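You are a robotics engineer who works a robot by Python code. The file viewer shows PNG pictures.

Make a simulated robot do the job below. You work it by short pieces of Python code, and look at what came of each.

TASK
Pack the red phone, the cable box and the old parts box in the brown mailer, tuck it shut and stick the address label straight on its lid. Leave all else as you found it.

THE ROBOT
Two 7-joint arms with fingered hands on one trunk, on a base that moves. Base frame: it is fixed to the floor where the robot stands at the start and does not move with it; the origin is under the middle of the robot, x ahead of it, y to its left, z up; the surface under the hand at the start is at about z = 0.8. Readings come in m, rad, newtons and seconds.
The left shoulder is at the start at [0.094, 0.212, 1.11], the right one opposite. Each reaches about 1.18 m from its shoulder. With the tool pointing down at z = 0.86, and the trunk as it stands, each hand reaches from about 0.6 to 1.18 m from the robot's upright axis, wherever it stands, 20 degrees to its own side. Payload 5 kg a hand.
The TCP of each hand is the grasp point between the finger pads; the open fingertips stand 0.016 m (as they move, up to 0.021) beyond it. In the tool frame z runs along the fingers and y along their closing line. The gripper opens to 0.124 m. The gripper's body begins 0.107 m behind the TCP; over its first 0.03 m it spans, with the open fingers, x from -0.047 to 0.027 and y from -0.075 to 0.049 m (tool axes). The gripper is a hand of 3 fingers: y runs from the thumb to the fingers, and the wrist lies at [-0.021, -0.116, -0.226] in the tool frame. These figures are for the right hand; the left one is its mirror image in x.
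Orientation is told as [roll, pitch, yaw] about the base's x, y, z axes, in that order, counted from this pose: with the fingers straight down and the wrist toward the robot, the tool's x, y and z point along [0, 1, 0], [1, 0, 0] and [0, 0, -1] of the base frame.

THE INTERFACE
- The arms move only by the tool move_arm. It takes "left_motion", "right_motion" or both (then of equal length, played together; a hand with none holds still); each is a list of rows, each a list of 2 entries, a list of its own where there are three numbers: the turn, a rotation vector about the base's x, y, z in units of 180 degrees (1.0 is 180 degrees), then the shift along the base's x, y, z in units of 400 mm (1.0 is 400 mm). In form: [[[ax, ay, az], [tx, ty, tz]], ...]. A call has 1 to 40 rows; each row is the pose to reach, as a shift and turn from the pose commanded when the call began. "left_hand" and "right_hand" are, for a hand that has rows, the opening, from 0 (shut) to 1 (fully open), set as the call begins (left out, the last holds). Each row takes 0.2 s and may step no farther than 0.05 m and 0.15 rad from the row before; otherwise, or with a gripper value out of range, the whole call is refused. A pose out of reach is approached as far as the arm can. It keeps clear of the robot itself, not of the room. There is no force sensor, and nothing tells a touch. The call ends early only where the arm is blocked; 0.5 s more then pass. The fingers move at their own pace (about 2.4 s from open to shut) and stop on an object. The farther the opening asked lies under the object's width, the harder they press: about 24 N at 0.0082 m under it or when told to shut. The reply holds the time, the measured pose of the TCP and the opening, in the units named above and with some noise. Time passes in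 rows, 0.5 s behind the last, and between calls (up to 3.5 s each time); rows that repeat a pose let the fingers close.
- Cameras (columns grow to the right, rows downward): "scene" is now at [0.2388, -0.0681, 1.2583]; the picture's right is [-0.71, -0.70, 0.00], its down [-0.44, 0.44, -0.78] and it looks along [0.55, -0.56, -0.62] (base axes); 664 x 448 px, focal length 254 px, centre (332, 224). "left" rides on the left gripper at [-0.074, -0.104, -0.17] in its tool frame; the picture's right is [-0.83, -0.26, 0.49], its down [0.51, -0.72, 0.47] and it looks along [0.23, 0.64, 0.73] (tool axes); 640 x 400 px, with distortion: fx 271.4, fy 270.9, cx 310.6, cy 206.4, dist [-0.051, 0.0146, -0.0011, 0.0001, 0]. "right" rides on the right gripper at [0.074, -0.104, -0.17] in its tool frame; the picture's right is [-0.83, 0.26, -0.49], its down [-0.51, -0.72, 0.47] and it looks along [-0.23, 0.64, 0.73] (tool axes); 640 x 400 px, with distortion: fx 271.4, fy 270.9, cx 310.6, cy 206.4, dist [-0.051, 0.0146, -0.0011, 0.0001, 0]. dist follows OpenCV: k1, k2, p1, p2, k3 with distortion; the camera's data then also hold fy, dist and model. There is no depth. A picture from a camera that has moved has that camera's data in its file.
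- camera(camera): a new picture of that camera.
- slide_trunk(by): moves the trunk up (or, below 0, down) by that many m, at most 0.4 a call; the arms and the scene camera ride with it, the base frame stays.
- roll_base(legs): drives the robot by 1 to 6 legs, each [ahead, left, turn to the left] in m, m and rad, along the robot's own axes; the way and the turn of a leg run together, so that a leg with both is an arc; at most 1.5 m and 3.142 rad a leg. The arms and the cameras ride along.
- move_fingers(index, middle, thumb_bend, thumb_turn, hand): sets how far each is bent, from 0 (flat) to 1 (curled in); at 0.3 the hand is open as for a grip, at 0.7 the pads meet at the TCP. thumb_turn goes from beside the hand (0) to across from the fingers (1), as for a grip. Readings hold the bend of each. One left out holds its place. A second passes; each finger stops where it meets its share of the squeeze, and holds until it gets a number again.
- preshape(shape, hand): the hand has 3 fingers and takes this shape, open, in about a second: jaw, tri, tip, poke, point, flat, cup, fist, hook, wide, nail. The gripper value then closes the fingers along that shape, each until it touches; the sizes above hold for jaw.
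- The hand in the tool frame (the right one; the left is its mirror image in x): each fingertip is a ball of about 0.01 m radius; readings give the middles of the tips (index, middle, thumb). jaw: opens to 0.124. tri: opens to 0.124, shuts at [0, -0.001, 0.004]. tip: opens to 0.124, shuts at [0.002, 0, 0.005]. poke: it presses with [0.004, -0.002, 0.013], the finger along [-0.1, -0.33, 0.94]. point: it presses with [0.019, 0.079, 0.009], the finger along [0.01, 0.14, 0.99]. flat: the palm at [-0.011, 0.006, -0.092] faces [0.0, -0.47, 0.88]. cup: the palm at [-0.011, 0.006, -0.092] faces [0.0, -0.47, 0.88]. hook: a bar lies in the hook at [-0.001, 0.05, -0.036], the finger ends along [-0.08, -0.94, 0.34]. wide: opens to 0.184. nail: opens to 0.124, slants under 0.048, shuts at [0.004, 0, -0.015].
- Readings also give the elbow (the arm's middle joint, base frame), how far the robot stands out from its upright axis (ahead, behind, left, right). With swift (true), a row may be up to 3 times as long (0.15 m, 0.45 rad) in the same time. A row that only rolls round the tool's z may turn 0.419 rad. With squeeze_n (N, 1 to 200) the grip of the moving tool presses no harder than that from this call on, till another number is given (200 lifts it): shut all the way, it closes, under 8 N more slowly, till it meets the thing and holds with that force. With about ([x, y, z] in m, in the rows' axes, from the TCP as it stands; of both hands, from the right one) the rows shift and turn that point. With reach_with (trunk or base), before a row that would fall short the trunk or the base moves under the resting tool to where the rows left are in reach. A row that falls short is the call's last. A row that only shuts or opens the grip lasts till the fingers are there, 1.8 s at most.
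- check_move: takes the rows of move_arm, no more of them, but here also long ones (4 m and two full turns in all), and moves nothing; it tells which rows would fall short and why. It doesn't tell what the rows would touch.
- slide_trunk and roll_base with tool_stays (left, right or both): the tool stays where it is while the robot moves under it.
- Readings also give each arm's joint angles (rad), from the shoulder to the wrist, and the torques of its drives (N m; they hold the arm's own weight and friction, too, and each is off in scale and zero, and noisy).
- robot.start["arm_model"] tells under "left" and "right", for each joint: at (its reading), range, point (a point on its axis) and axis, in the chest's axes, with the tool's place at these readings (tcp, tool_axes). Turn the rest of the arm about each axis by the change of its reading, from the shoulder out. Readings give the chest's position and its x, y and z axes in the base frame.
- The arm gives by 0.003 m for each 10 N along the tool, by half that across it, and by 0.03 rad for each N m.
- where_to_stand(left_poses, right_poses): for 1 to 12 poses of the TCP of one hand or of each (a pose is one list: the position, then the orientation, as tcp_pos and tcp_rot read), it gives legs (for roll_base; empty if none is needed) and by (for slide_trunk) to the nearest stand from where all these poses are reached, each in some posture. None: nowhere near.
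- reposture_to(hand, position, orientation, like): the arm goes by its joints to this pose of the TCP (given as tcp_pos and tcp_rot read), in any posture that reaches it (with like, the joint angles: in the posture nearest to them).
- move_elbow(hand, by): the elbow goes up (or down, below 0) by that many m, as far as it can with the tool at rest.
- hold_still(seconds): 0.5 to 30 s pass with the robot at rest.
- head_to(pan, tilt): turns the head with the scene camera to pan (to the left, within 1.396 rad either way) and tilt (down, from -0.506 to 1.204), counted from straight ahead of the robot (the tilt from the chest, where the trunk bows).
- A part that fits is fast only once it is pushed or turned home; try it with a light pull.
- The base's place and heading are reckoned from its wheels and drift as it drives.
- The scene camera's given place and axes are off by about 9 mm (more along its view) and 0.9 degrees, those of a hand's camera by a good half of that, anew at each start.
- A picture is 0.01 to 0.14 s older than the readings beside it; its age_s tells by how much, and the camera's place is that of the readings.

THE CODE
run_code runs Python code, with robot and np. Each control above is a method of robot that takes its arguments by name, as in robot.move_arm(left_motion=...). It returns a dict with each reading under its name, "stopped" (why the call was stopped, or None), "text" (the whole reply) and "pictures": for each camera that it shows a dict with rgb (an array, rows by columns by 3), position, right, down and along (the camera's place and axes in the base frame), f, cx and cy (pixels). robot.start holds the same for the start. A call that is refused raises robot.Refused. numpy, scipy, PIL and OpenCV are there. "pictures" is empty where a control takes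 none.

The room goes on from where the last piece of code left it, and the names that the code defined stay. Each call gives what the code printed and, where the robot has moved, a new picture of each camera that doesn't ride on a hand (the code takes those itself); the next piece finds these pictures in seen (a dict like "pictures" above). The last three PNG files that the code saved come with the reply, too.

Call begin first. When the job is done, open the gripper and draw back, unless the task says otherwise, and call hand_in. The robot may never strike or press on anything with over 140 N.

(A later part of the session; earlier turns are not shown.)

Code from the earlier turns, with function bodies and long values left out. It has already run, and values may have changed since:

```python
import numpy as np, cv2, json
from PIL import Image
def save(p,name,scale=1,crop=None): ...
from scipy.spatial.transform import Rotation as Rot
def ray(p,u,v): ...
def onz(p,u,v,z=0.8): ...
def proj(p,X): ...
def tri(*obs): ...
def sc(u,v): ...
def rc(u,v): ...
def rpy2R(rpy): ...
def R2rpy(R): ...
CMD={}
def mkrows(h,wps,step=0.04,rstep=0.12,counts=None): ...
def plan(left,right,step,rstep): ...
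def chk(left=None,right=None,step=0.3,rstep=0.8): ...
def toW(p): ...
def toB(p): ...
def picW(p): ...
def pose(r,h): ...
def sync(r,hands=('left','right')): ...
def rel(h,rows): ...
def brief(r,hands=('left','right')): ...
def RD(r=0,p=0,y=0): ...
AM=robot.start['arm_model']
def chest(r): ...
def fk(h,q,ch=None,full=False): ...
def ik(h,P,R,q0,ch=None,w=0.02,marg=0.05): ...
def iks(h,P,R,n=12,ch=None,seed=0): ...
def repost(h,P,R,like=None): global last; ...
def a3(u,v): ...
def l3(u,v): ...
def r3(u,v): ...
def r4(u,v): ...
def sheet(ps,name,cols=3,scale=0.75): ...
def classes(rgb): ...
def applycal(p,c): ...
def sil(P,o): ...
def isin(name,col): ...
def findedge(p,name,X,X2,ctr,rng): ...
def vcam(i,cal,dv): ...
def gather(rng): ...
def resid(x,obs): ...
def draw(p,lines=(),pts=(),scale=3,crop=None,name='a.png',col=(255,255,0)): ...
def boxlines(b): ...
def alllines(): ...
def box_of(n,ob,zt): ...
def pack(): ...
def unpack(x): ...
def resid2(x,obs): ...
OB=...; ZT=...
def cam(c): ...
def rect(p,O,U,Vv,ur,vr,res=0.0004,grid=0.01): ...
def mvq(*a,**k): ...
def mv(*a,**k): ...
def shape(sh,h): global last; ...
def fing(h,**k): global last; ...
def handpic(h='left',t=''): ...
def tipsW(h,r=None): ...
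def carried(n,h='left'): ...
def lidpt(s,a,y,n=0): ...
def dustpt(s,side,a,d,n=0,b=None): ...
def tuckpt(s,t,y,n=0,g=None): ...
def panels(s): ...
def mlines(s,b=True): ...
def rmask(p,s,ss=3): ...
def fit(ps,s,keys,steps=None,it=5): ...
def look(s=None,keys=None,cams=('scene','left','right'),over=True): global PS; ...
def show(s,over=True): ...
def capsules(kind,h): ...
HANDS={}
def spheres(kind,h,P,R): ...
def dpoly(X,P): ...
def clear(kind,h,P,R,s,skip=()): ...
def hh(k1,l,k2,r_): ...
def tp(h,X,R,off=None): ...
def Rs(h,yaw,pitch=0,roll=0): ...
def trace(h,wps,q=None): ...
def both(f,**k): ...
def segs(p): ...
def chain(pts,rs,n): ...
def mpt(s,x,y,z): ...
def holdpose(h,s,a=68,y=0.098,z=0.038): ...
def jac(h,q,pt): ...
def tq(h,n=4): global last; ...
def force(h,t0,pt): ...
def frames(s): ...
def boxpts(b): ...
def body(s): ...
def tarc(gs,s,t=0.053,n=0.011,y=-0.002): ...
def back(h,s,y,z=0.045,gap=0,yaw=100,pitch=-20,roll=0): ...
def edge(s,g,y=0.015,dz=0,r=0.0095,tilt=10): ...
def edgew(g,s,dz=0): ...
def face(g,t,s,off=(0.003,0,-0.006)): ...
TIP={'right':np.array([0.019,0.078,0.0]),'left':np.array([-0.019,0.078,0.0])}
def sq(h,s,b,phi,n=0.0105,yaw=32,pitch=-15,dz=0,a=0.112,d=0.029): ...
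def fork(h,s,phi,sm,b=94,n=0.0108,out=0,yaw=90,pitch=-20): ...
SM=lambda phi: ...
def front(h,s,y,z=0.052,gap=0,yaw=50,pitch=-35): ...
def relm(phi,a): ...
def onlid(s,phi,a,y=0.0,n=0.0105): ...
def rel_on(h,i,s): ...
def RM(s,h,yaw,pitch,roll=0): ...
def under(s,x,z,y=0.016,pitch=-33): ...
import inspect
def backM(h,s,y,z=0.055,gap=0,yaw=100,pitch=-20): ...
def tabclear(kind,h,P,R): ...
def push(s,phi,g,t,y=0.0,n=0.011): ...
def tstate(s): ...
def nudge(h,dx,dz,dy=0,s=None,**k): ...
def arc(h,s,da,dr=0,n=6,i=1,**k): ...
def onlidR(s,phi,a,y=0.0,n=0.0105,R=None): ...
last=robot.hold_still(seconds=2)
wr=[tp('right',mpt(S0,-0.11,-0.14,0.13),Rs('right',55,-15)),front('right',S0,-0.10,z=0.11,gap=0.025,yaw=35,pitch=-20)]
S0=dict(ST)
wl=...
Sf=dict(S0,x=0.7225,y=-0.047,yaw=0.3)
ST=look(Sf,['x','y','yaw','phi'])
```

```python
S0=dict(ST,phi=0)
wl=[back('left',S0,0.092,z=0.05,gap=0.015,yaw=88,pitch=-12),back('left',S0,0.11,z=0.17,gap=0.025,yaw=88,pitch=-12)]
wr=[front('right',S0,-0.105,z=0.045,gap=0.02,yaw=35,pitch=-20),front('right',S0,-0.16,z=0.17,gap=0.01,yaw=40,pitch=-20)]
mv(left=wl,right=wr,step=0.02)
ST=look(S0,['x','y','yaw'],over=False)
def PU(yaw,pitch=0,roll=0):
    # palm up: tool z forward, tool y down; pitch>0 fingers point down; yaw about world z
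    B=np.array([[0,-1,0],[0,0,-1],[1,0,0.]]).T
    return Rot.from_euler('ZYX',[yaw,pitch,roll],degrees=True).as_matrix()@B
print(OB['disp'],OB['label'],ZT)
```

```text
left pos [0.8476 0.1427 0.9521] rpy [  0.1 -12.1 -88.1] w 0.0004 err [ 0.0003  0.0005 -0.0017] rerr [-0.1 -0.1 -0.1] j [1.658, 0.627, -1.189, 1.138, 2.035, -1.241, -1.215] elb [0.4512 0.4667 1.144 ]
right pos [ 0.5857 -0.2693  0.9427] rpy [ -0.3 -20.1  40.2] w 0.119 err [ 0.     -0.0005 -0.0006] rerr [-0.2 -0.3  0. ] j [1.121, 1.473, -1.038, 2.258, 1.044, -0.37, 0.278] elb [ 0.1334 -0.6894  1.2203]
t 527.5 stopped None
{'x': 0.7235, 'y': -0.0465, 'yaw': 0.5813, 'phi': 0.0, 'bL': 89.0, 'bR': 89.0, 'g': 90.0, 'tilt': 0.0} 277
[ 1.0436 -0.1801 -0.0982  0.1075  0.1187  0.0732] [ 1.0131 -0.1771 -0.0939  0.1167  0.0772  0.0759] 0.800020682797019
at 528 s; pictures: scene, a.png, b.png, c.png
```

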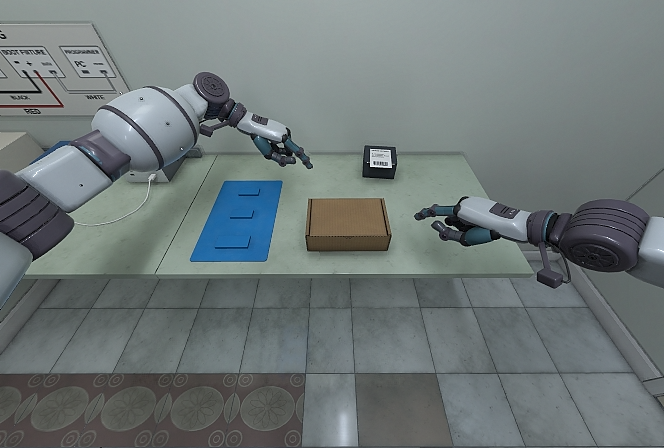

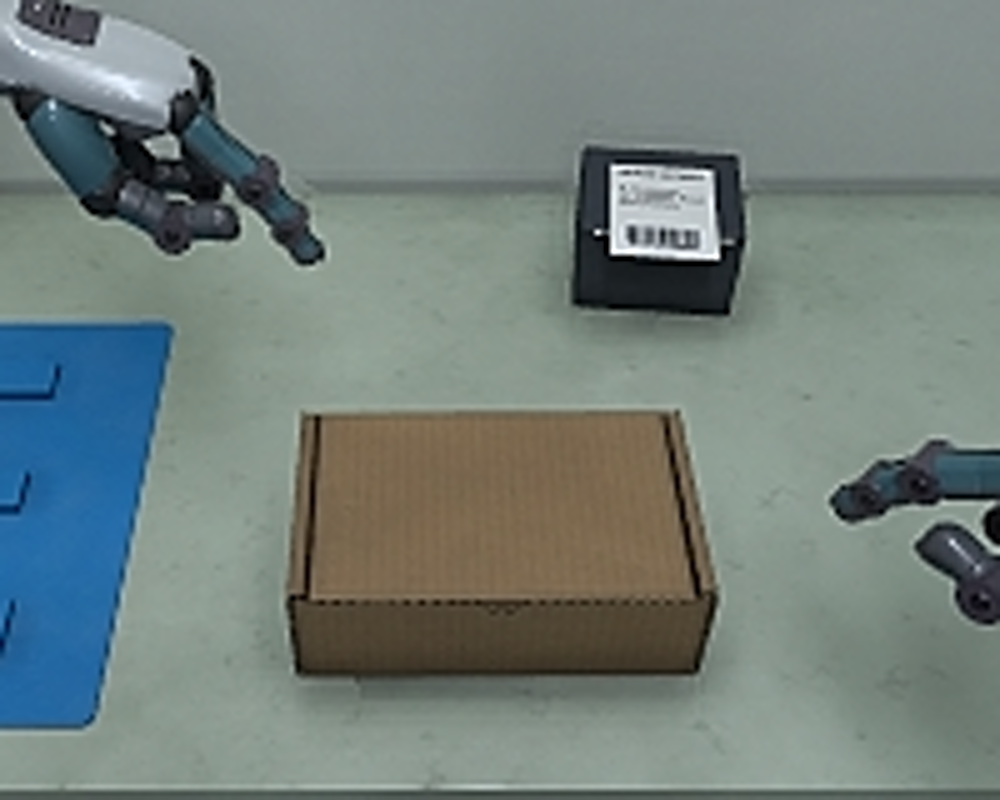

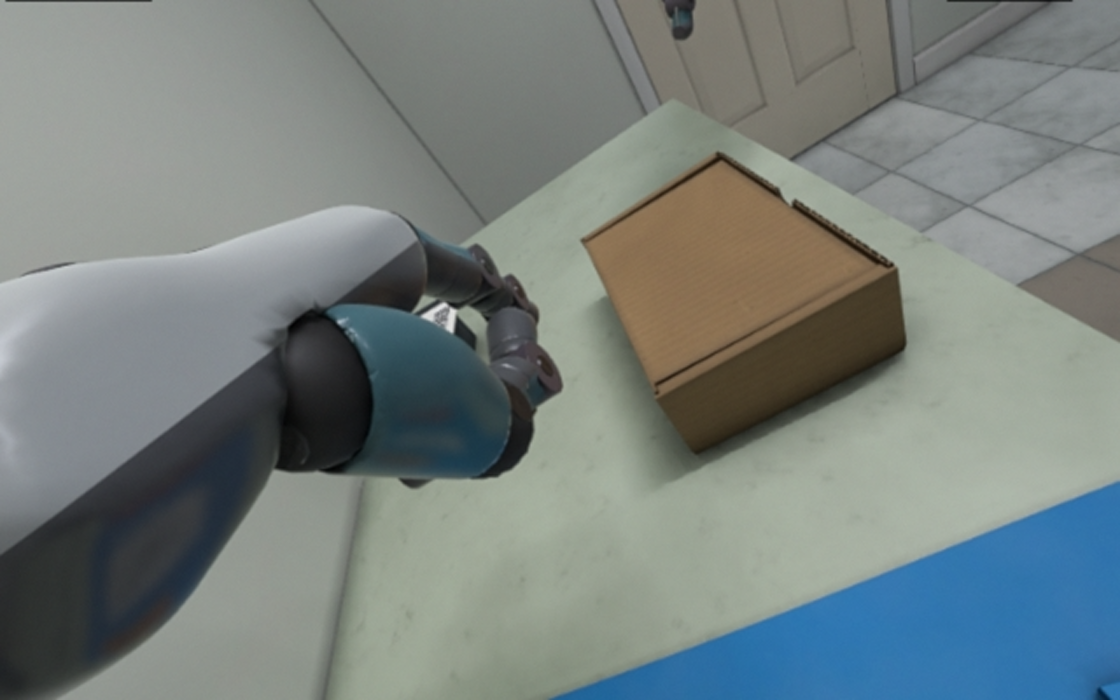

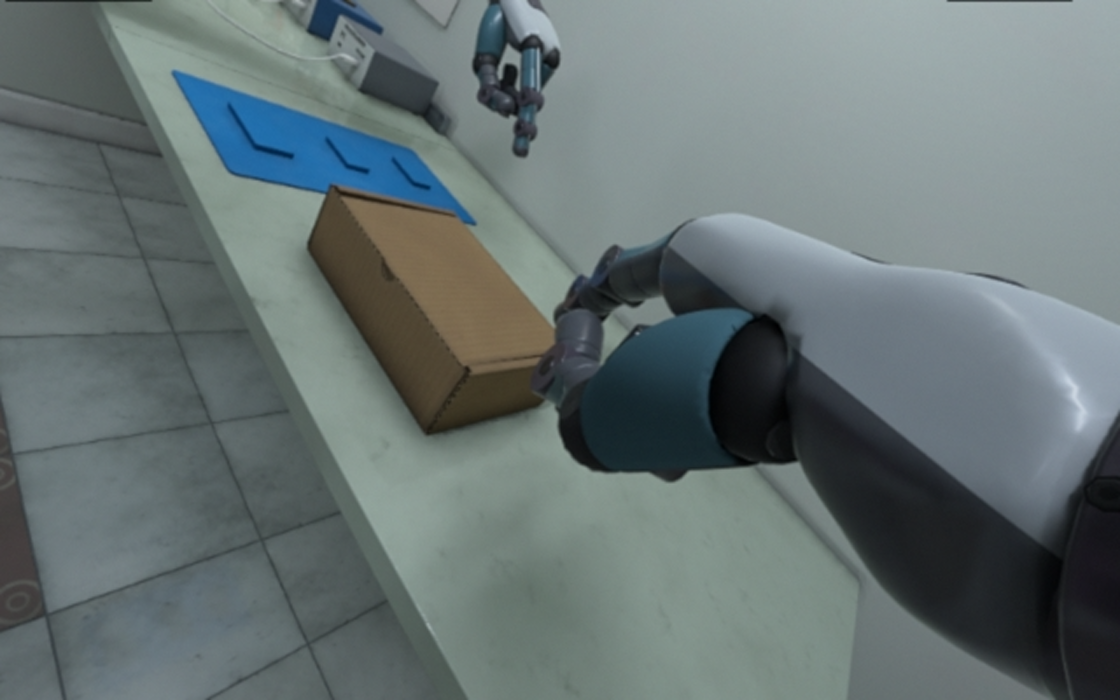

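```python
for P,yaw,pitch in [((0.965,-0.172,0.876),-5,0),((0.965,-0.172,0.876),15,0),((0.675,-0.046,0.90),0,15),((0.675,-0.046,0.90),20,15)]:
    print(P,yaw,pitch); o=iks('right',P,PU(yaw,pitch),n=8)
print(np.round(last['right_joint angles'],2))
print(list(HANDS.keys()))
```

```text
(0.965, -0.172, 0.876) -5 0
0.96 [ 1.41  0.56 -1.26  1.46  0.24 -1.02 -1.93] elb [ 0.43 -0.44  1.04]
0.68 [ 1.11  0.38 -0.72  1.46  0.07 -1.08 -2.32] elb [ 0.37 -0.37  0.93]
0.42 [ 0.99  0.21 -0.44  1.46 -0.05 -1.08 -2.58] elb [ 0.35 -0.3   0.89]
0.05 [ 0.91 -0.09 -0.07  1.46 -0.21 -1.04 -2.95] elb [ 0.32 -0.17  0.86]
0.05 [ 2.16  0.33 -2.52  1.46  0.47 -0.73 -0.97] elb [ 0.53 -0.35  1.31]
0.05 [ 1.65  0.58 -1.63  1.46 -2.81  0.96  1.46] elb [ 0.46 -0.45  1.12]
0.05 [ 1.65  0.58 -1.63  1.46 -2.81  0.96  1.47] elb [ 0.46 -0.45  1.12]
(0.965, -0.172, 0.876) 15 0
0.79 [ 1.75  0.69 -1.78  1.48  0.44 -0.57 -1.89] elb [ 0.45 -0.49  1.16]
0.13 [ 1.    0.37 -0.49  1.48 -2.74  0.92  0.21] elb [ 0.34 -0.37  0.91]
0.05 [ 0.93  0.2  -0.25  1.48 -2.81  1.   -0.02] elb [ 0.32 -0.3   0.87]
0.05 [ 1.    0.36 -0.47  1.48  0.4  -0.93 -2.95] elb [ 0.34 -0.37  0.9 ]
0.05 [ 0.93  0.2  -0.25  1.48 -2.81  1.   -0.02] elb [ 0.32 -0.3   0.87]
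0.05 [ 0.93  0.2  -0.25  1.48 -2.81  1.   -0.02] elb [ 0.32 -0.3   0.87]
(0.675, -0.046, 0.9) 0 15
0.36 [ 1.33  0.6  -1.32  2.15  0.37 -1.62 -1.77] elb [ 0.4  -0.46  1.02]
0.15 [ 0.56 -0.09 -0.4   2.15 -0.28 -1.68 -2.85] elb [ 0.16 -0.16  0.8 ]
0.05 [ 2.4   0.21 -2.52  2.15  0.67 -1.   -0.78] elb [ 0.51 -0.29  1.42]
0.05 [ 1.24  0.58 -1.21  2.15 -2.81  1.65  1.29] elb [ 0.38 -0.45  0.99]
0.05 [ 1.24  0.58 -1.21  2.15 -2.81  1.65  1.29] elb [ 0.38 -0.45  0.99]
0.05 [ 1.24  0.58 -1.22  2.15 -2.81  1.65  1.29] elb [ 0.38 -0.45  0.99]
0.05 [ 1.24  0.58 -1.22  2.15 -2.81  1.65  1.29] elb [ 0.38 -0.45  0.99]
0.05 [ 1.24  0.58 -1.22  2.15 -2.81  1.65  1.29] elb [ 0.38 -0.45  0.99]
(0.675, -0.046, 0.9) 20 15
0.32 [ 1.56  0.77 -1.56  2.19  0.52 -1.24 -1.93] elb [ 0.4  -0.52  1.11]
0.14 [ 0.66  0.25 -0.48  2.19  0.2  -1.61 -2.86] elb [ 0.21 -0.32  0.82]
0.12 [ 0.97  0.6  -0.88  2.19 -2.74  1.47  0.74] elb [ 0.3  -0.46  0.93]
0.07 [ 0.87  0.52 -0.76  2.19 -2.79  1.52  0.63] elb [ 0.27 -0.43  0.89]
0.05 [ 0.82  0.48 -0.7   2.19 -2.81  1.54  0.57] elb [ 0.26 -0.41  0.88]
0.05 [ 0.82  0.48 -0.7   2.19 -2.81  1.54  0.57] elb [ 0.26 -0.41  0.88]
0.05 [ 0.82  0.48 -0.7   2.19 -2.81  1.54  0.57] elb [ 0.26 -0.41  0.88]
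[ 1.12  1.47 -1.04  2.26  1.04 -0.37  0.28]
['wide', 'poke', 'flat', 'fork']
at 528 s; pictures: none, as the robot has not moved
```

```python
mv(right=(np.array([0.70,-0.32,1.05]),Rs('right',30,-30)),quiet=True)
shape('jaw','right')
P1=np.array([0.82,-0.28,1.02])
q1,_,_=ik('right',P1,PU(5,5),np.array([1.4,0.65,-1.3,1.7,0.3,-1.0,-1.9])); print(q1.round(2),np.round(last['right_joint angles'],2))
q0=np.array(last['right_joint angles'])
for f in np.linspace(0,1,6): print(fk('right',q0+(q1-q0)*f)[0].round(3))
```

```text
[ 1.52  1.05 -1.24  2.01  0.64 -1.07 -2.12] [ 1.26  1.43 -0.96  2.1   1.11 -0.36  0.35]
[ 0.7   -0.32   1.051]
[ 0.72  -0.33   1.014]
[ 0.745 -0.337  0.998]
[ 0.773 -0.333  0.999]
[ 0.799 -0.313  1.009]
[ 0.82 -0.28  1.02]
at 530 s; pictures: scene
```

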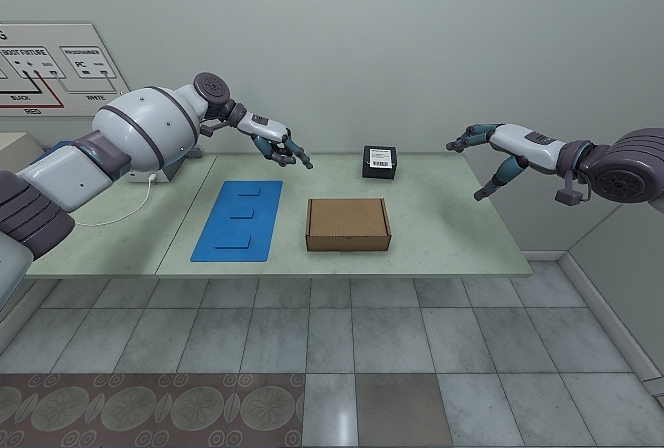

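```python
repost('right',P1,PU(5,5),like=[1.45,0.8,-1.3,2.0,0.5,-1.2,-1.95])
wl=(np.array([0.93,0.04,0.87]),Rs('left',62,-30))
print(clear('point','left',*wl,ST)); trace('left',[wl])
pc=wl[0]+wl[1]@np.array([-0.074,-0.104,-0.17]); print(pc, wl[0]+wl[1]@np.array([0.021,-0.116,-0.226]))
mv(left=[(np.array([0.92,0.08,0.95]),Rs('left',70,-25)),wl],step=0.03)
pl=cam('left'); pr=cam('right')
L_=boxlines(*box_of('label',OB,ZT)) if False else None
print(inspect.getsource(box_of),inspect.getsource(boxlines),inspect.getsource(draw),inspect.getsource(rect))
draw(pl,[],[],scale=1.75,name='b.png'); draw(pr,[],[],scale=1.75,name='c.png')
```

```text
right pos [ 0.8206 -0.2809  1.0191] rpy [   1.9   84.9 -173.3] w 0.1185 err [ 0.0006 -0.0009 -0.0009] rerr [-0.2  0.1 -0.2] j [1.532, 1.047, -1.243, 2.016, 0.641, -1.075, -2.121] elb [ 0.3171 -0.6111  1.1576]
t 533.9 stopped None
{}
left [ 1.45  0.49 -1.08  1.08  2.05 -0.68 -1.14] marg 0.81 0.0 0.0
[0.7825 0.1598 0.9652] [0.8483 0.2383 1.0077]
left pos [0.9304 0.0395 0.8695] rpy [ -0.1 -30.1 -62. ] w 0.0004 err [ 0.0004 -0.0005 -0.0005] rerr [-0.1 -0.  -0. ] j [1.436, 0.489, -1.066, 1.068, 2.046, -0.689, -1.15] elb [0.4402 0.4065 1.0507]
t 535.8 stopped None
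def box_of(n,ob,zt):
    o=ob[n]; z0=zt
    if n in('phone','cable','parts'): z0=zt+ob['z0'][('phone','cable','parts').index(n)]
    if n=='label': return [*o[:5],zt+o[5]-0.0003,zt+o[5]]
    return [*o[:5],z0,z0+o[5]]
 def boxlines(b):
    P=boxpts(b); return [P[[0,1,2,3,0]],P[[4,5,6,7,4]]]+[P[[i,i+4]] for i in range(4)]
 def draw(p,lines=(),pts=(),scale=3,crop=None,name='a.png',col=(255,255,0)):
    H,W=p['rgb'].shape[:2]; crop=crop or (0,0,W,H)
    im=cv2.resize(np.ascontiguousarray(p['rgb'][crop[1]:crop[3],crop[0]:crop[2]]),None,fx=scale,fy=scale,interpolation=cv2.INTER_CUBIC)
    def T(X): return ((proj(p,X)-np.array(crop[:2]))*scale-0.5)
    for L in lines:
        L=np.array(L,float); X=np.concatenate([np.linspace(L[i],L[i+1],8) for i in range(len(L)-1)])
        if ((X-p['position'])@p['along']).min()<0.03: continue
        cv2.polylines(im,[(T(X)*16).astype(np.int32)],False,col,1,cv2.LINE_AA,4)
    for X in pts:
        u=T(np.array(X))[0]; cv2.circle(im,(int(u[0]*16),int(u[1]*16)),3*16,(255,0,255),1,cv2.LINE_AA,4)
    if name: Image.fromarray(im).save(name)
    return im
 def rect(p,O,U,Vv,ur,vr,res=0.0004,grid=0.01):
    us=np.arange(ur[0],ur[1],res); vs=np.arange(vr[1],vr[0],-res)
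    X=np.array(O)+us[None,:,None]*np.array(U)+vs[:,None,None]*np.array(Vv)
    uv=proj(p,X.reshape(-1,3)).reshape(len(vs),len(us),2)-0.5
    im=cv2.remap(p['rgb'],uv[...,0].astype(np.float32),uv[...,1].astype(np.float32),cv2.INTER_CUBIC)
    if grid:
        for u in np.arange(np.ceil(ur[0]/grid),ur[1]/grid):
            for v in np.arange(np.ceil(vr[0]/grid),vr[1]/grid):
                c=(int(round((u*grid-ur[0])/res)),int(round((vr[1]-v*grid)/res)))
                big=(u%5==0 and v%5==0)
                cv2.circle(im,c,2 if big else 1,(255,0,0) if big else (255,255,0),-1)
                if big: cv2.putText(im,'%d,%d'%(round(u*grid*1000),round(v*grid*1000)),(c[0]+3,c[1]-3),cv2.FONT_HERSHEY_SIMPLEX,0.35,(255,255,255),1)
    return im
at 536 s; pictures: scene, b.png, c.png
```

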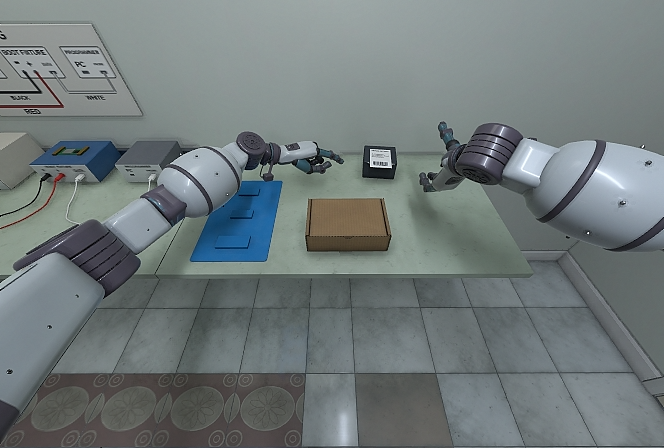

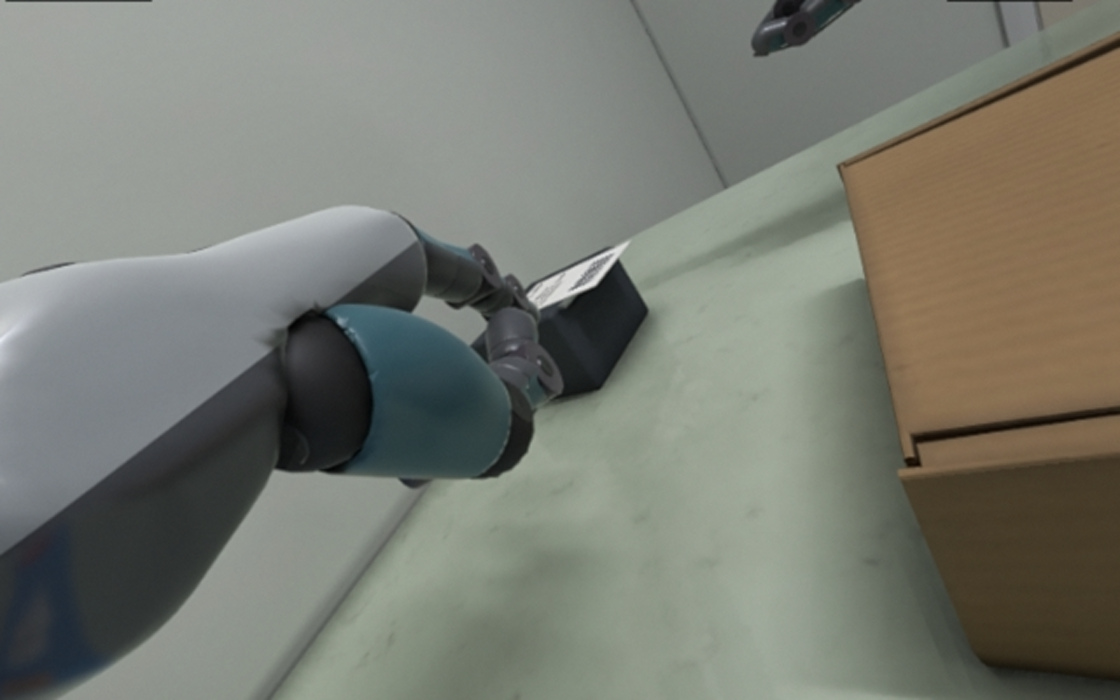

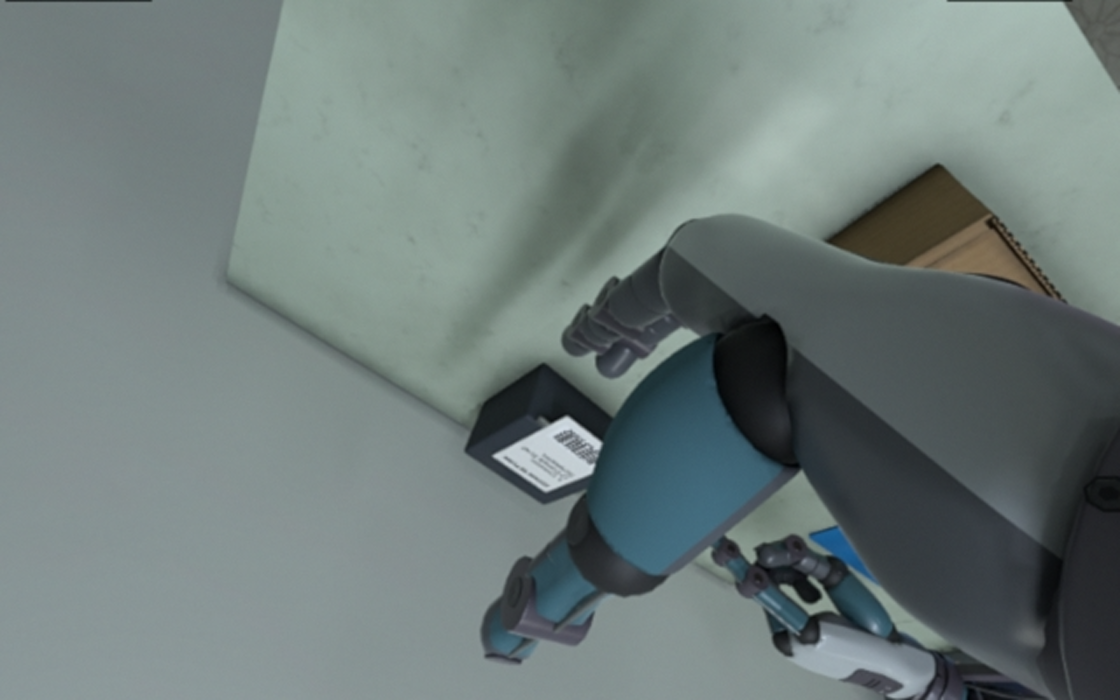

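```python
wl=(np.array([0.945,0.01,0.85]),Rs('left',78,-33))
print(clear('point','left',*wl,ST)); trace('left',[wl]); print(wl[0]+wl[1]@TIP['left'])
wr=(np.array([0.89,-0.215,0.95]),PU(5,0))
trace('right',[wr])
mv(left=wl,right=wr,rh=0.35,step=0.02,hold=3)
pl=cam('left'); pr=cam('right'); psn=cam('scene')
def lablines(): return boxlines(box_of('label',OB,ZT))[1:2]+boxlines(box_of('disp',OB,ZT))
def cropat(p,X,w,h):
    u=proj(p,X)[0].astype(int); H_,W_=p['rgb'].shape[:2]; x0=int(np.clip(u[0]-w//2,0,W_-w)); y0=int(np.clip(u[1]-h//2,0,H_-h)); return (x0,y0,x0+w,y0+h)
draw(pl,lablines(),tipsW('right'),scale=4,crop=cropat(pl,[0.93,-0.19,0.90],300,220),name='b.png'); draw(pr,lablines(),tipsW('right'),scale=5,crop=cropat(pr,[0.98,-0.19,0.88],220,170),name='c.png')
draw(psn,lablines(),tipsW('right'),scale=8,crop=cropat(psn,[0.98,-0.19,0.88],120,90),name='a.png')
print(last['right_fingertips'],last['right_bend'])
```

```text
{}
left [ 1.52  0.23 -0.96  0.54  2.19 -1.12 -1.59] marg 0.5 0.0 0.0
[ 0.94   -0.0579  0.8925]
right [ 1.44  0.83 -1.26  1.79  0.4  -0.98 -2.05] marg 0.72 0.0 0.0
left pos [0.9442 0.0105 0.8491] rpy [  0.1 -32.8 -77.9] w 0.0004 err [-0.0008  0.0005 -0.0009] rerr [ 0.2 -0.   0.1] j [1.517, 0.232, -0.948, 0.546, 2.173, -1.119, -1.585] elb [0.49   0.2929 1.0696]
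right pos [ 0.8894 -0.2147  0.9493] rpy [  36.1   90.  -138.9] w 0.041 err [-0.0006  0.0003 -0.0007] rerr [-0.  0.  0.] j [1.435, 0.829, -1.253, 1.794, 0.398, -0.983, -2.053] elb [ 0.3677 -0.5438  1.0921]
t 538.0 stopped None
[[0.0085, 0.0298, 0.0053], [-0.015, 0.0304, 0.0048], [0.0004, -0.03, 0.0027]] [0.57, 0.56, 0.57, 1.0]
at 538 s; pictures: scene, b.png, c.png, a.png
```

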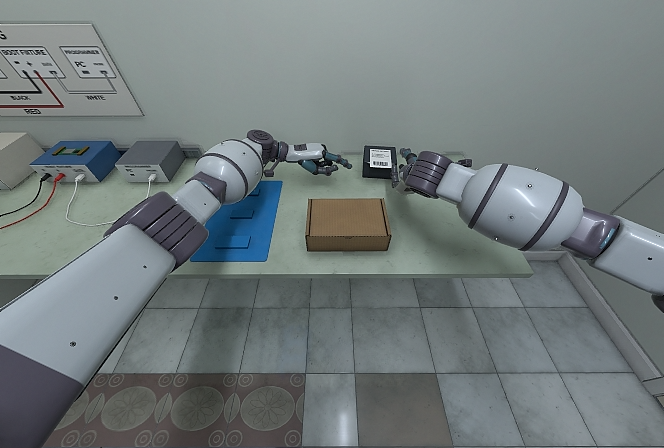

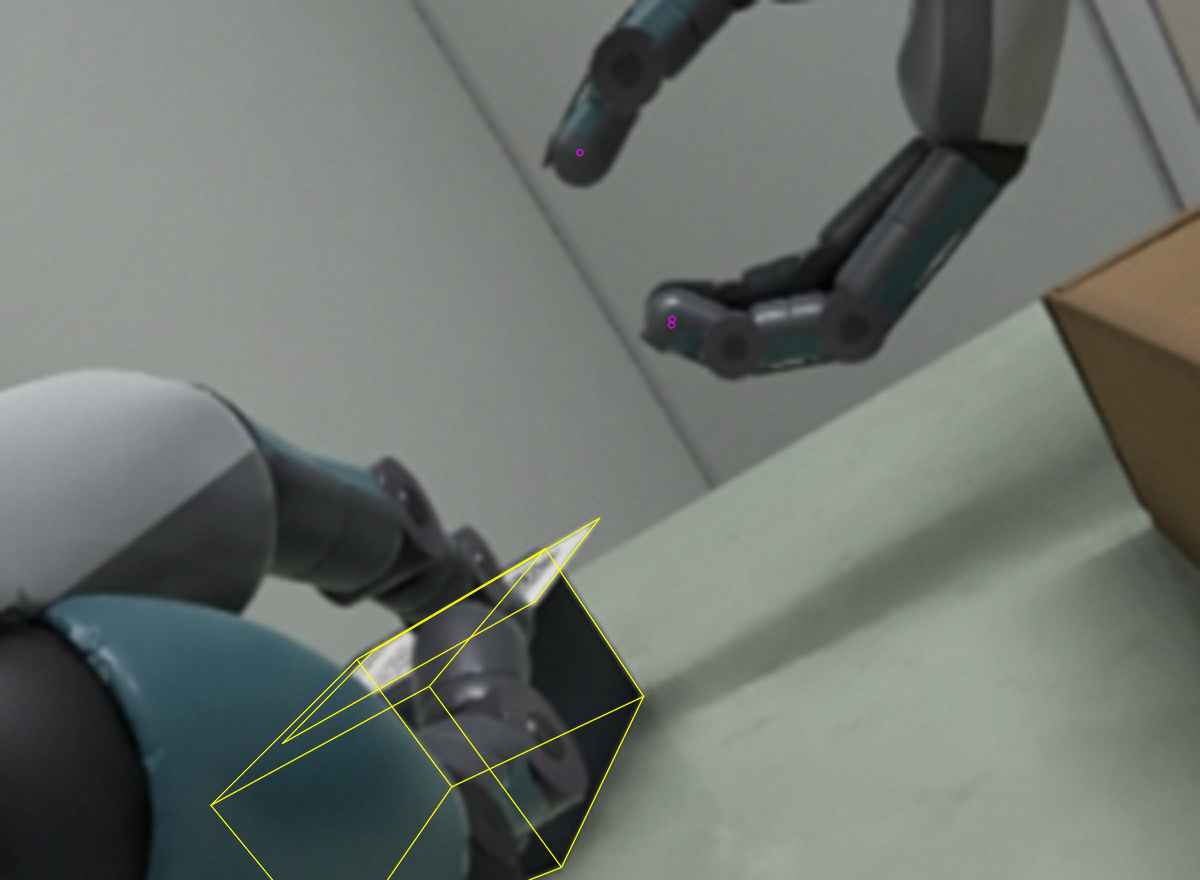

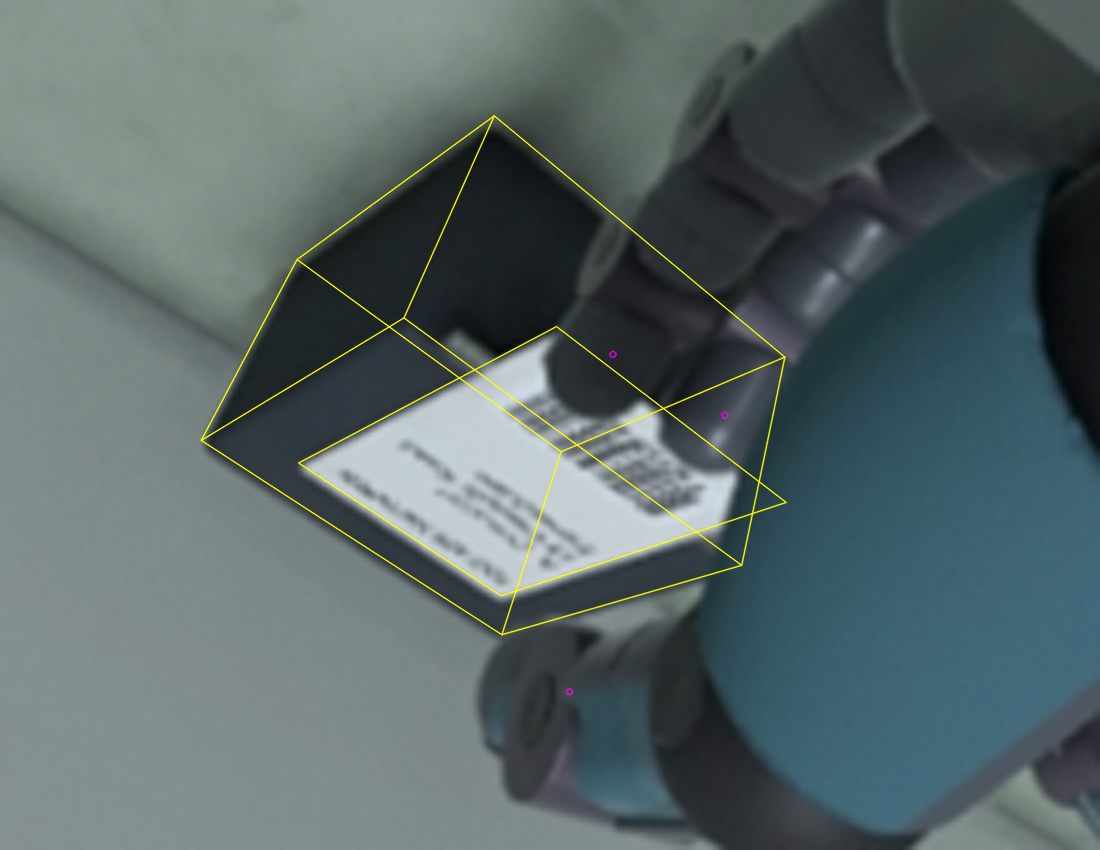

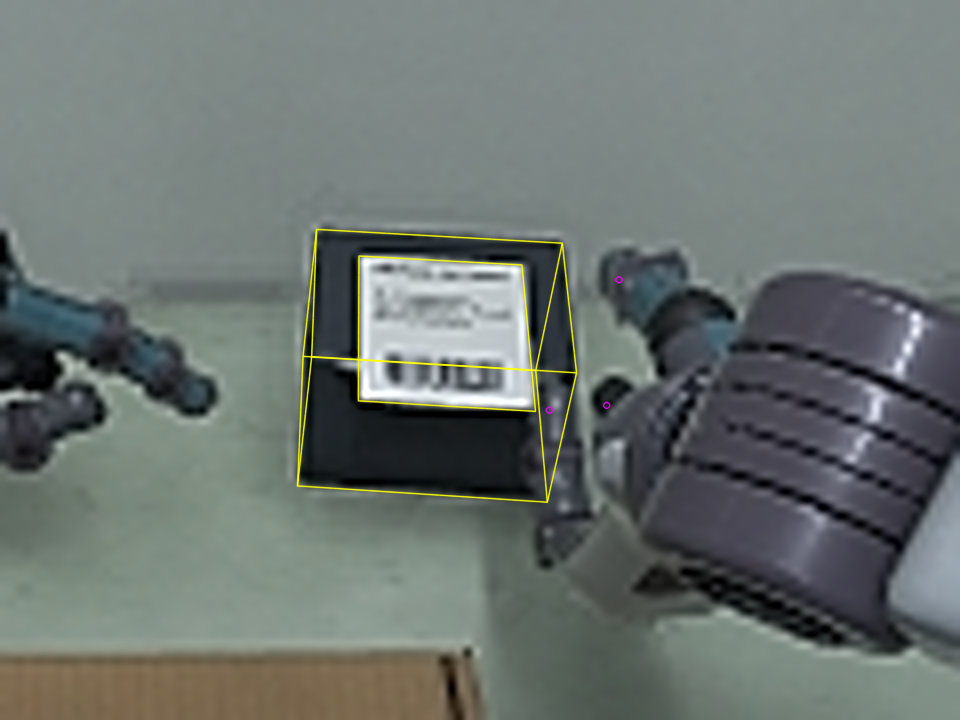

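```python
def prof(x0=-0.016):
    p=cam('left'); P,R=pose(last,'right'); return rect(p,P+R[:,0]*x0,R[:,2],-R[:,1],(-0.14,0.03),(-0.085,0.07),res=0.0003)
i1=prof()
mv(right=CMD['right'],rh=0.0,hold=8,squeeze_n=8)
print(last['right_fingertips'],last['right_bend'])
i2=prof()
Image.fromarray(np.hstack([i1,i2])).save('a.png')
pr=cam('right'); draw(pr,lablines(),tipsW('right'),scale=1.75,name='c.png')
```

```text
right pos [ 0.8893 -0.2146  0.9494] rpy [  36.6   90.  -138.4] w 0.0001 err [-0.0007  0.0004 -0.0006] rerr [-0.  0.  0.] j [1.435, 0.829, -1.253, 1.794, 0.398, -0.983, -2.053] elb [ 0.3677 -0.5438  1.0921]
t 541.1 stopped None
[[0.0087, 0.0053, 0.0047], [-0.0153, 0.0028, 0.0035], [0.0003, -0.0082, 0.0035]] [0.71, 0.71, 0.71, 1.0]
at 541 s; pictures: scene, a.png, c.png
```

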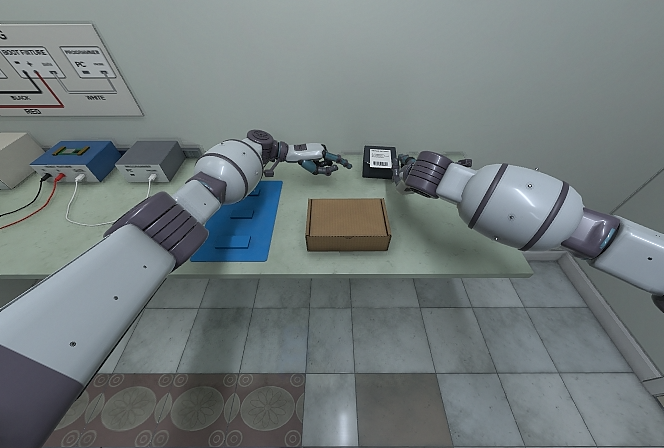

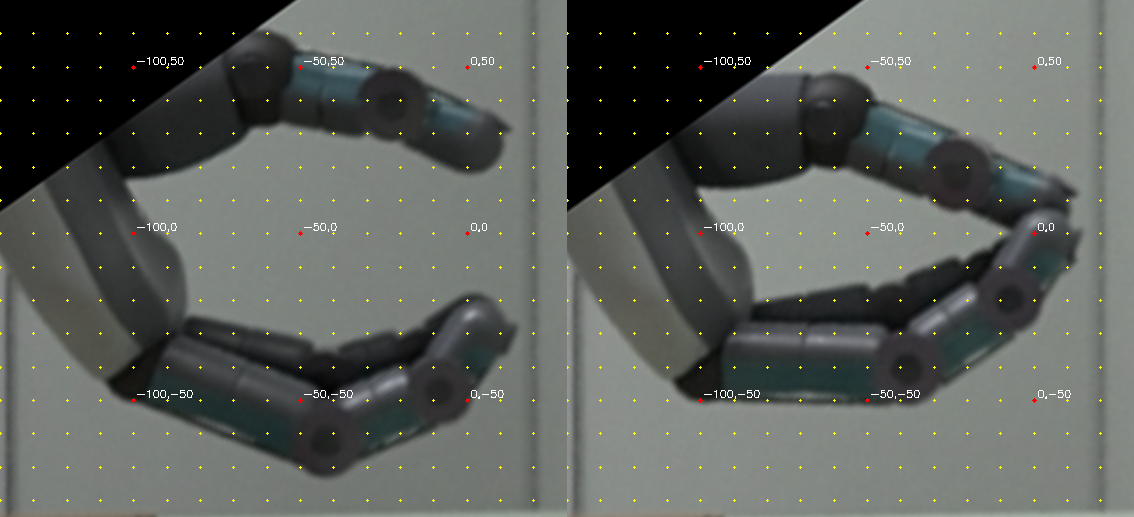

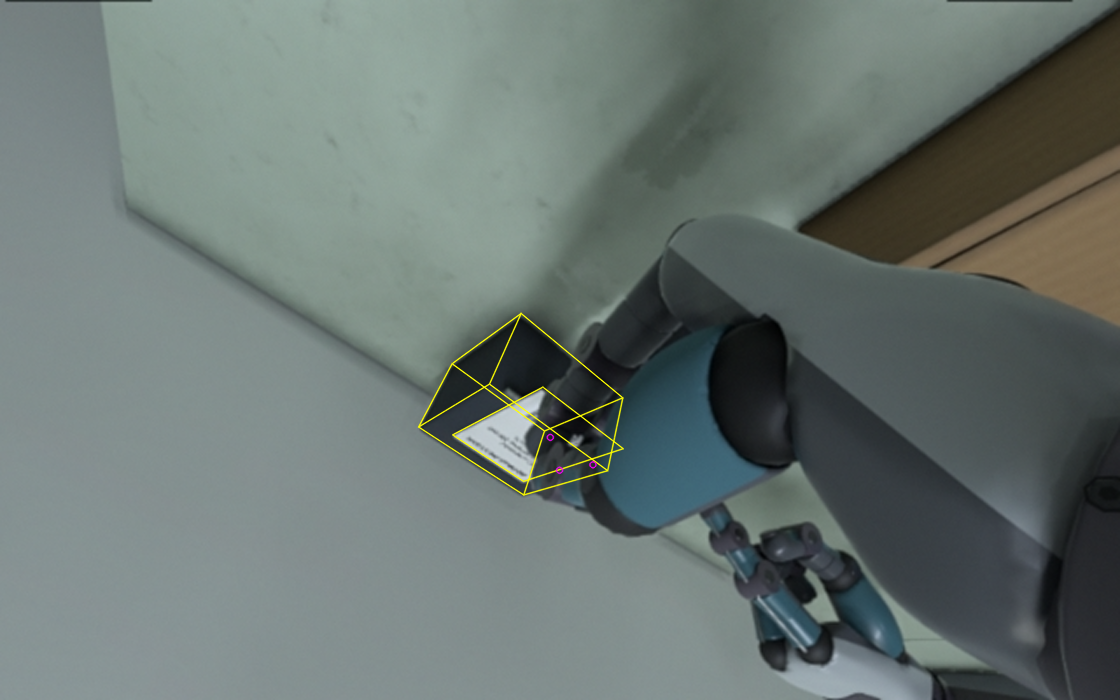

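```python
def jawcaps(w):
    f=w/0.041; C=[]
    def ch(pts,rs,n): return [(pts[i],pts[i+1],rs[i],n+str(i)) for i in range(len(pts)-1)]
    for x0,x1,n in((0.019,0.0085,'idx'),(-0.014,-0.015,'mid')):
        C+=ch([(x0,0.039,-0.097),(x0*0.5+x1*0.5,0.046+0.016*f,-0.039-0.004*f),(x0*0.15+x1*0.85,0.026+0.021*f,-0.007-0.001*f),(x1,0.01+0.02*f,0.005)],[0.012,0.0098,0.0098],n)
    C+=ch([(0,-0.035,-0.115),(0,-0.036-0.014*f,-0.06),(0,-0.02-0.02*f,-0.022),(0,-0.011-0.02*f,0.003)],[0.019,0.012,0.0105],'th')
    return C
HANDS['jaw0']=jawcaps(0); HANDS['jaw1']=jawcaps(0.018)
def boxclear(kind,h,P,R,b):
    S_,N_=spheres(kind,h,np.array(P),R); c,s_=np.cos(b[2]),np.sin(b[2]); d=S_[:,:2]-np.array(b[:2]); u=d@np.array([c,s_]); v=d@np.array([-s_,c])
    D=np.linalg.norm(np.c_[np.maximum(np.abs(u)-b[3]/2,0),np.maximum(np.abs(v)-b[4]/2,0),np.maximum(np.maximum(S_[:,2]-b[6],b[5]-S_[:,2]),0)],axis=1)-S_[:,3]
    return round(D.min()*1000),N_[D.argmin()]
lb=box_of('label',OB,ZT); db=box_of('disp',OB,ZT)
lu=np.array([np.cos(lb[2]),np.sin(lb[2]),0]); lv=np.array([-lu[1],lu[0],0]); LC=np.array([lb[0],lb[1],0.8758]); LF=LC-lu*lb[3]/2
RG=PU(2,2)
def gp(d,side=0,up=0): return (LF+lu*d+lv*side+np.array([0,0,up])-RG@np.array([-0.002,0,0.004]),RG)
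ws=[gp(-0.022,-0.045,0.06),gp(-0.022,-0.04,0),gp(-0.012,-0.02,0),gp(0.0,-0.004,0),gp(0.013,0,0)]
for w in ws: print(w[0].round(3),clear('jaw1','right',*w,ST),boxclear('jaw1','right',*w,db),boxclear('jaw1','right',*w,lb),hh('point',CMD['left'],'jaw1',w))
trace('right',ws)
pr=cam('right'); psn=cam('scene')
Image.fromarray(rect(psn,[0,0,0.873],[0,-1,0],[1,0,0],(0.10,0.26),(0.93,1.11),res=0.00025)).save('a.png')
```

```text
[ 0.925 -0.217  0.936] {} (61, 'idx2') (34, 'mid1') (126, 'idx2', 'mid2')
[ 0.925 -0.212  0.876] {'wR': (14, 'palm'), 'wB': (14, 'palm'), 'table': (12, 'idx0')} (46, 'idx2') (19, 'th2') (123, 'idx2', 'mid2')
[ 0.937 -0.193  0.876] {'lid': (12, 'palm'), 'R': (15, 'palm'), 'wR': (2, 'palm'), 'wB': (2, 'palm'), 'table': (12, 'idx0')} (36, 'idx2') (12, 'idx2') (105, 'idx2', 'mid2')
[ 0.951 -0.178  0.876] {'lid': (11, 'palm'), 'R': (16, 'palm'), 'wR': (7, 'palm'), 'wB': (7, 'palm'), 'table': (12, 'idx0')} (24, 'idx2') (9, 'idx2') (92, 'idx2', 'mid2')
[ 0.964 -0.175  0.876] {'lid': (21, 'palm'), 'wR': (18, 'palm'), 'wB': (18, 'palm'), 'table': (12, 'idx0')} (11, 'idx2') (9, 'idx2') (92, 'idx2', 'mid2')
right [ 1.46  0.76 -1.26  1.67  0.43 -0.99 -2.07] marg 0.84 0.0 0.0
right [ 1.39  0.72 -1.27  1.6   0.35 -0.93 -2.03] marg 0.91 0.0 0.0
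right [ 1.41  0.68 -1.28  1.56  0.34 -0.93 -2.03] marg 0.95 0.0 0.0
right [ 1.42  0.64 -1.28  1.52  0.35 -0.93 -2.04] marg 0.96 0.0 0.0
right [ 1.43  0.61 -1.28  1.47  0.36 -0.92 -2.05] marg 0.95 0.0 0.0
at 541 s; pictures: a.png
```

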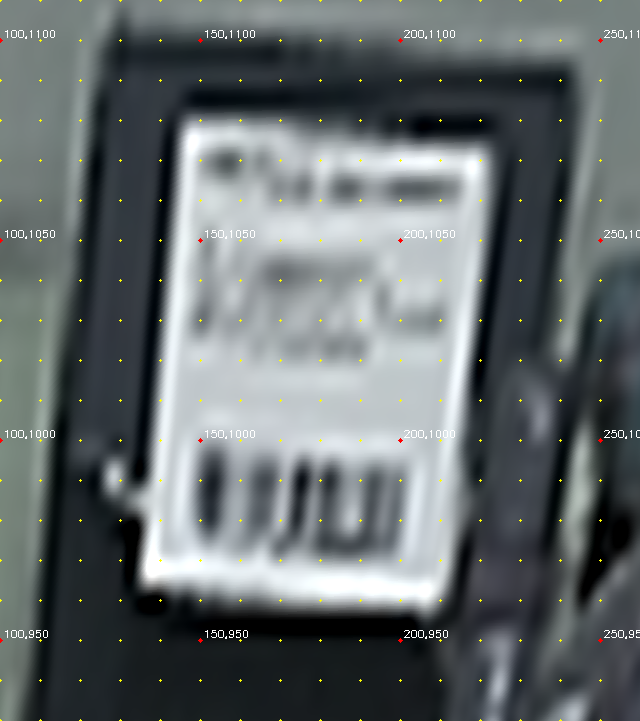

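```python
RG=PU(3,4)
ws=[gp(-0.022,-0.052,0.05),gp(-0.022,-0.052,0),gp(-0.004,-0.042,0),gp(0.006,-0.014,0),gp(0.013,0,0)]
for w in ws: print(w[0].round(3),clear('jaw1','right',*w,ST),boxclear('jaw1','right',*w,db),boxclear('jaw1','right',*w,lb))
mv(right=ws[0],rh=0.17,step=0.015,hold=4)
mv(right=ws[1],step=0.01)
# left camera a little more to the side, so its own fingers do not hide the label's edge
mv(left=(np.array([0.945,0.015,0.845]),Rs('left',70,-33)),step=0.01,quiet=True)
def views(X=None,lines=None,n=3):
    global pl,pr,psn
    X=tipsW('right').mean(0) if X is None else X; lines=lablines() if lines is None else lines
    pl=cam('left'); pr=cam('right'); psn=cam('scene')
    draw(psn,lines,[],scale=6,crop=cropat(psn,X,160,120),name='a.png')
    draw(pl,lines,tipsW('right'),scale=5,crop=cropat(pl,X,220,160),name='b.png'); draw(pr,lines,[],scale=3.5,crop=cropat(pr,X,320,240),name='c.png')
views(); print(last['right_fingertips'],tipsW('right').round(4))
```

```text
[ 0.924 -0.224  0.926] {} (55, 'idx2') (29, 'mid2')
[ 0.924 -0.224  0.876] {'table': (14, 'idx0')} (46, 'idx2') (21, 'mid2')
[ 0.943 -0.215  0.876] {'table': (14, 'idx0')} (28, 'idx2') (10, 'mid2')
[ 0.956 -0.188  0.876] {'lid': (24, 'palm'), 'wR': (16, 'palm'), 'wB': (16, 'palm'), 'table': (14, 'idx0')} (18, 'idx2') (9, 'idx2')
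[ 0.964 -0.175  0.876] {'lid': (24, 'palm'), 'wR': (21, 'palm'), 'wB': (21, 'palm'), 'table': (14, 'idx0')} (11, 'idx2') (9, 'idx2')
right pos [ 0.924  -0.2238  0.9259] rpy [  -2.9   86.2 -179.9] w 0.0212 err [-0.0004 -0.0002 -0.0002] rerr [ 0.2 -0.2 -0. ] j [1.461, 0.771, -1.264, 1.662, 0.48, -0.97, -2.105] elb [ 0.3921 -0.5226  1.0897]
t 542.6 stopped None
right pos [ 0.9233 -0.2239  0.878 ] rpy [  -2.8   86.3 -179.6] w 0.0213 err [-0.001  -0.0004  0.0019] rerr [ 0.2 -0.3  0.1] j [1.407, 0.747, -1.276, 1.607, 0.412, -0.913, -2.075] elb [ 0.3845 -0.514   1.0672]
t 544.1 stopped None
[[0.0087, 0.0201, 0.0046], [-0.0149, 0.0198, 0.0036], [-0.0002, -0.0209, 0.0023]] [[ 0.9275 -0.2334  0.858 ]
 [ 0.9253 -0.2099  0.8585]
 [ 0.9273 -0.2246  0.8991]]
at 545 s; pictures: scene, a.png, b.png, c.png
```

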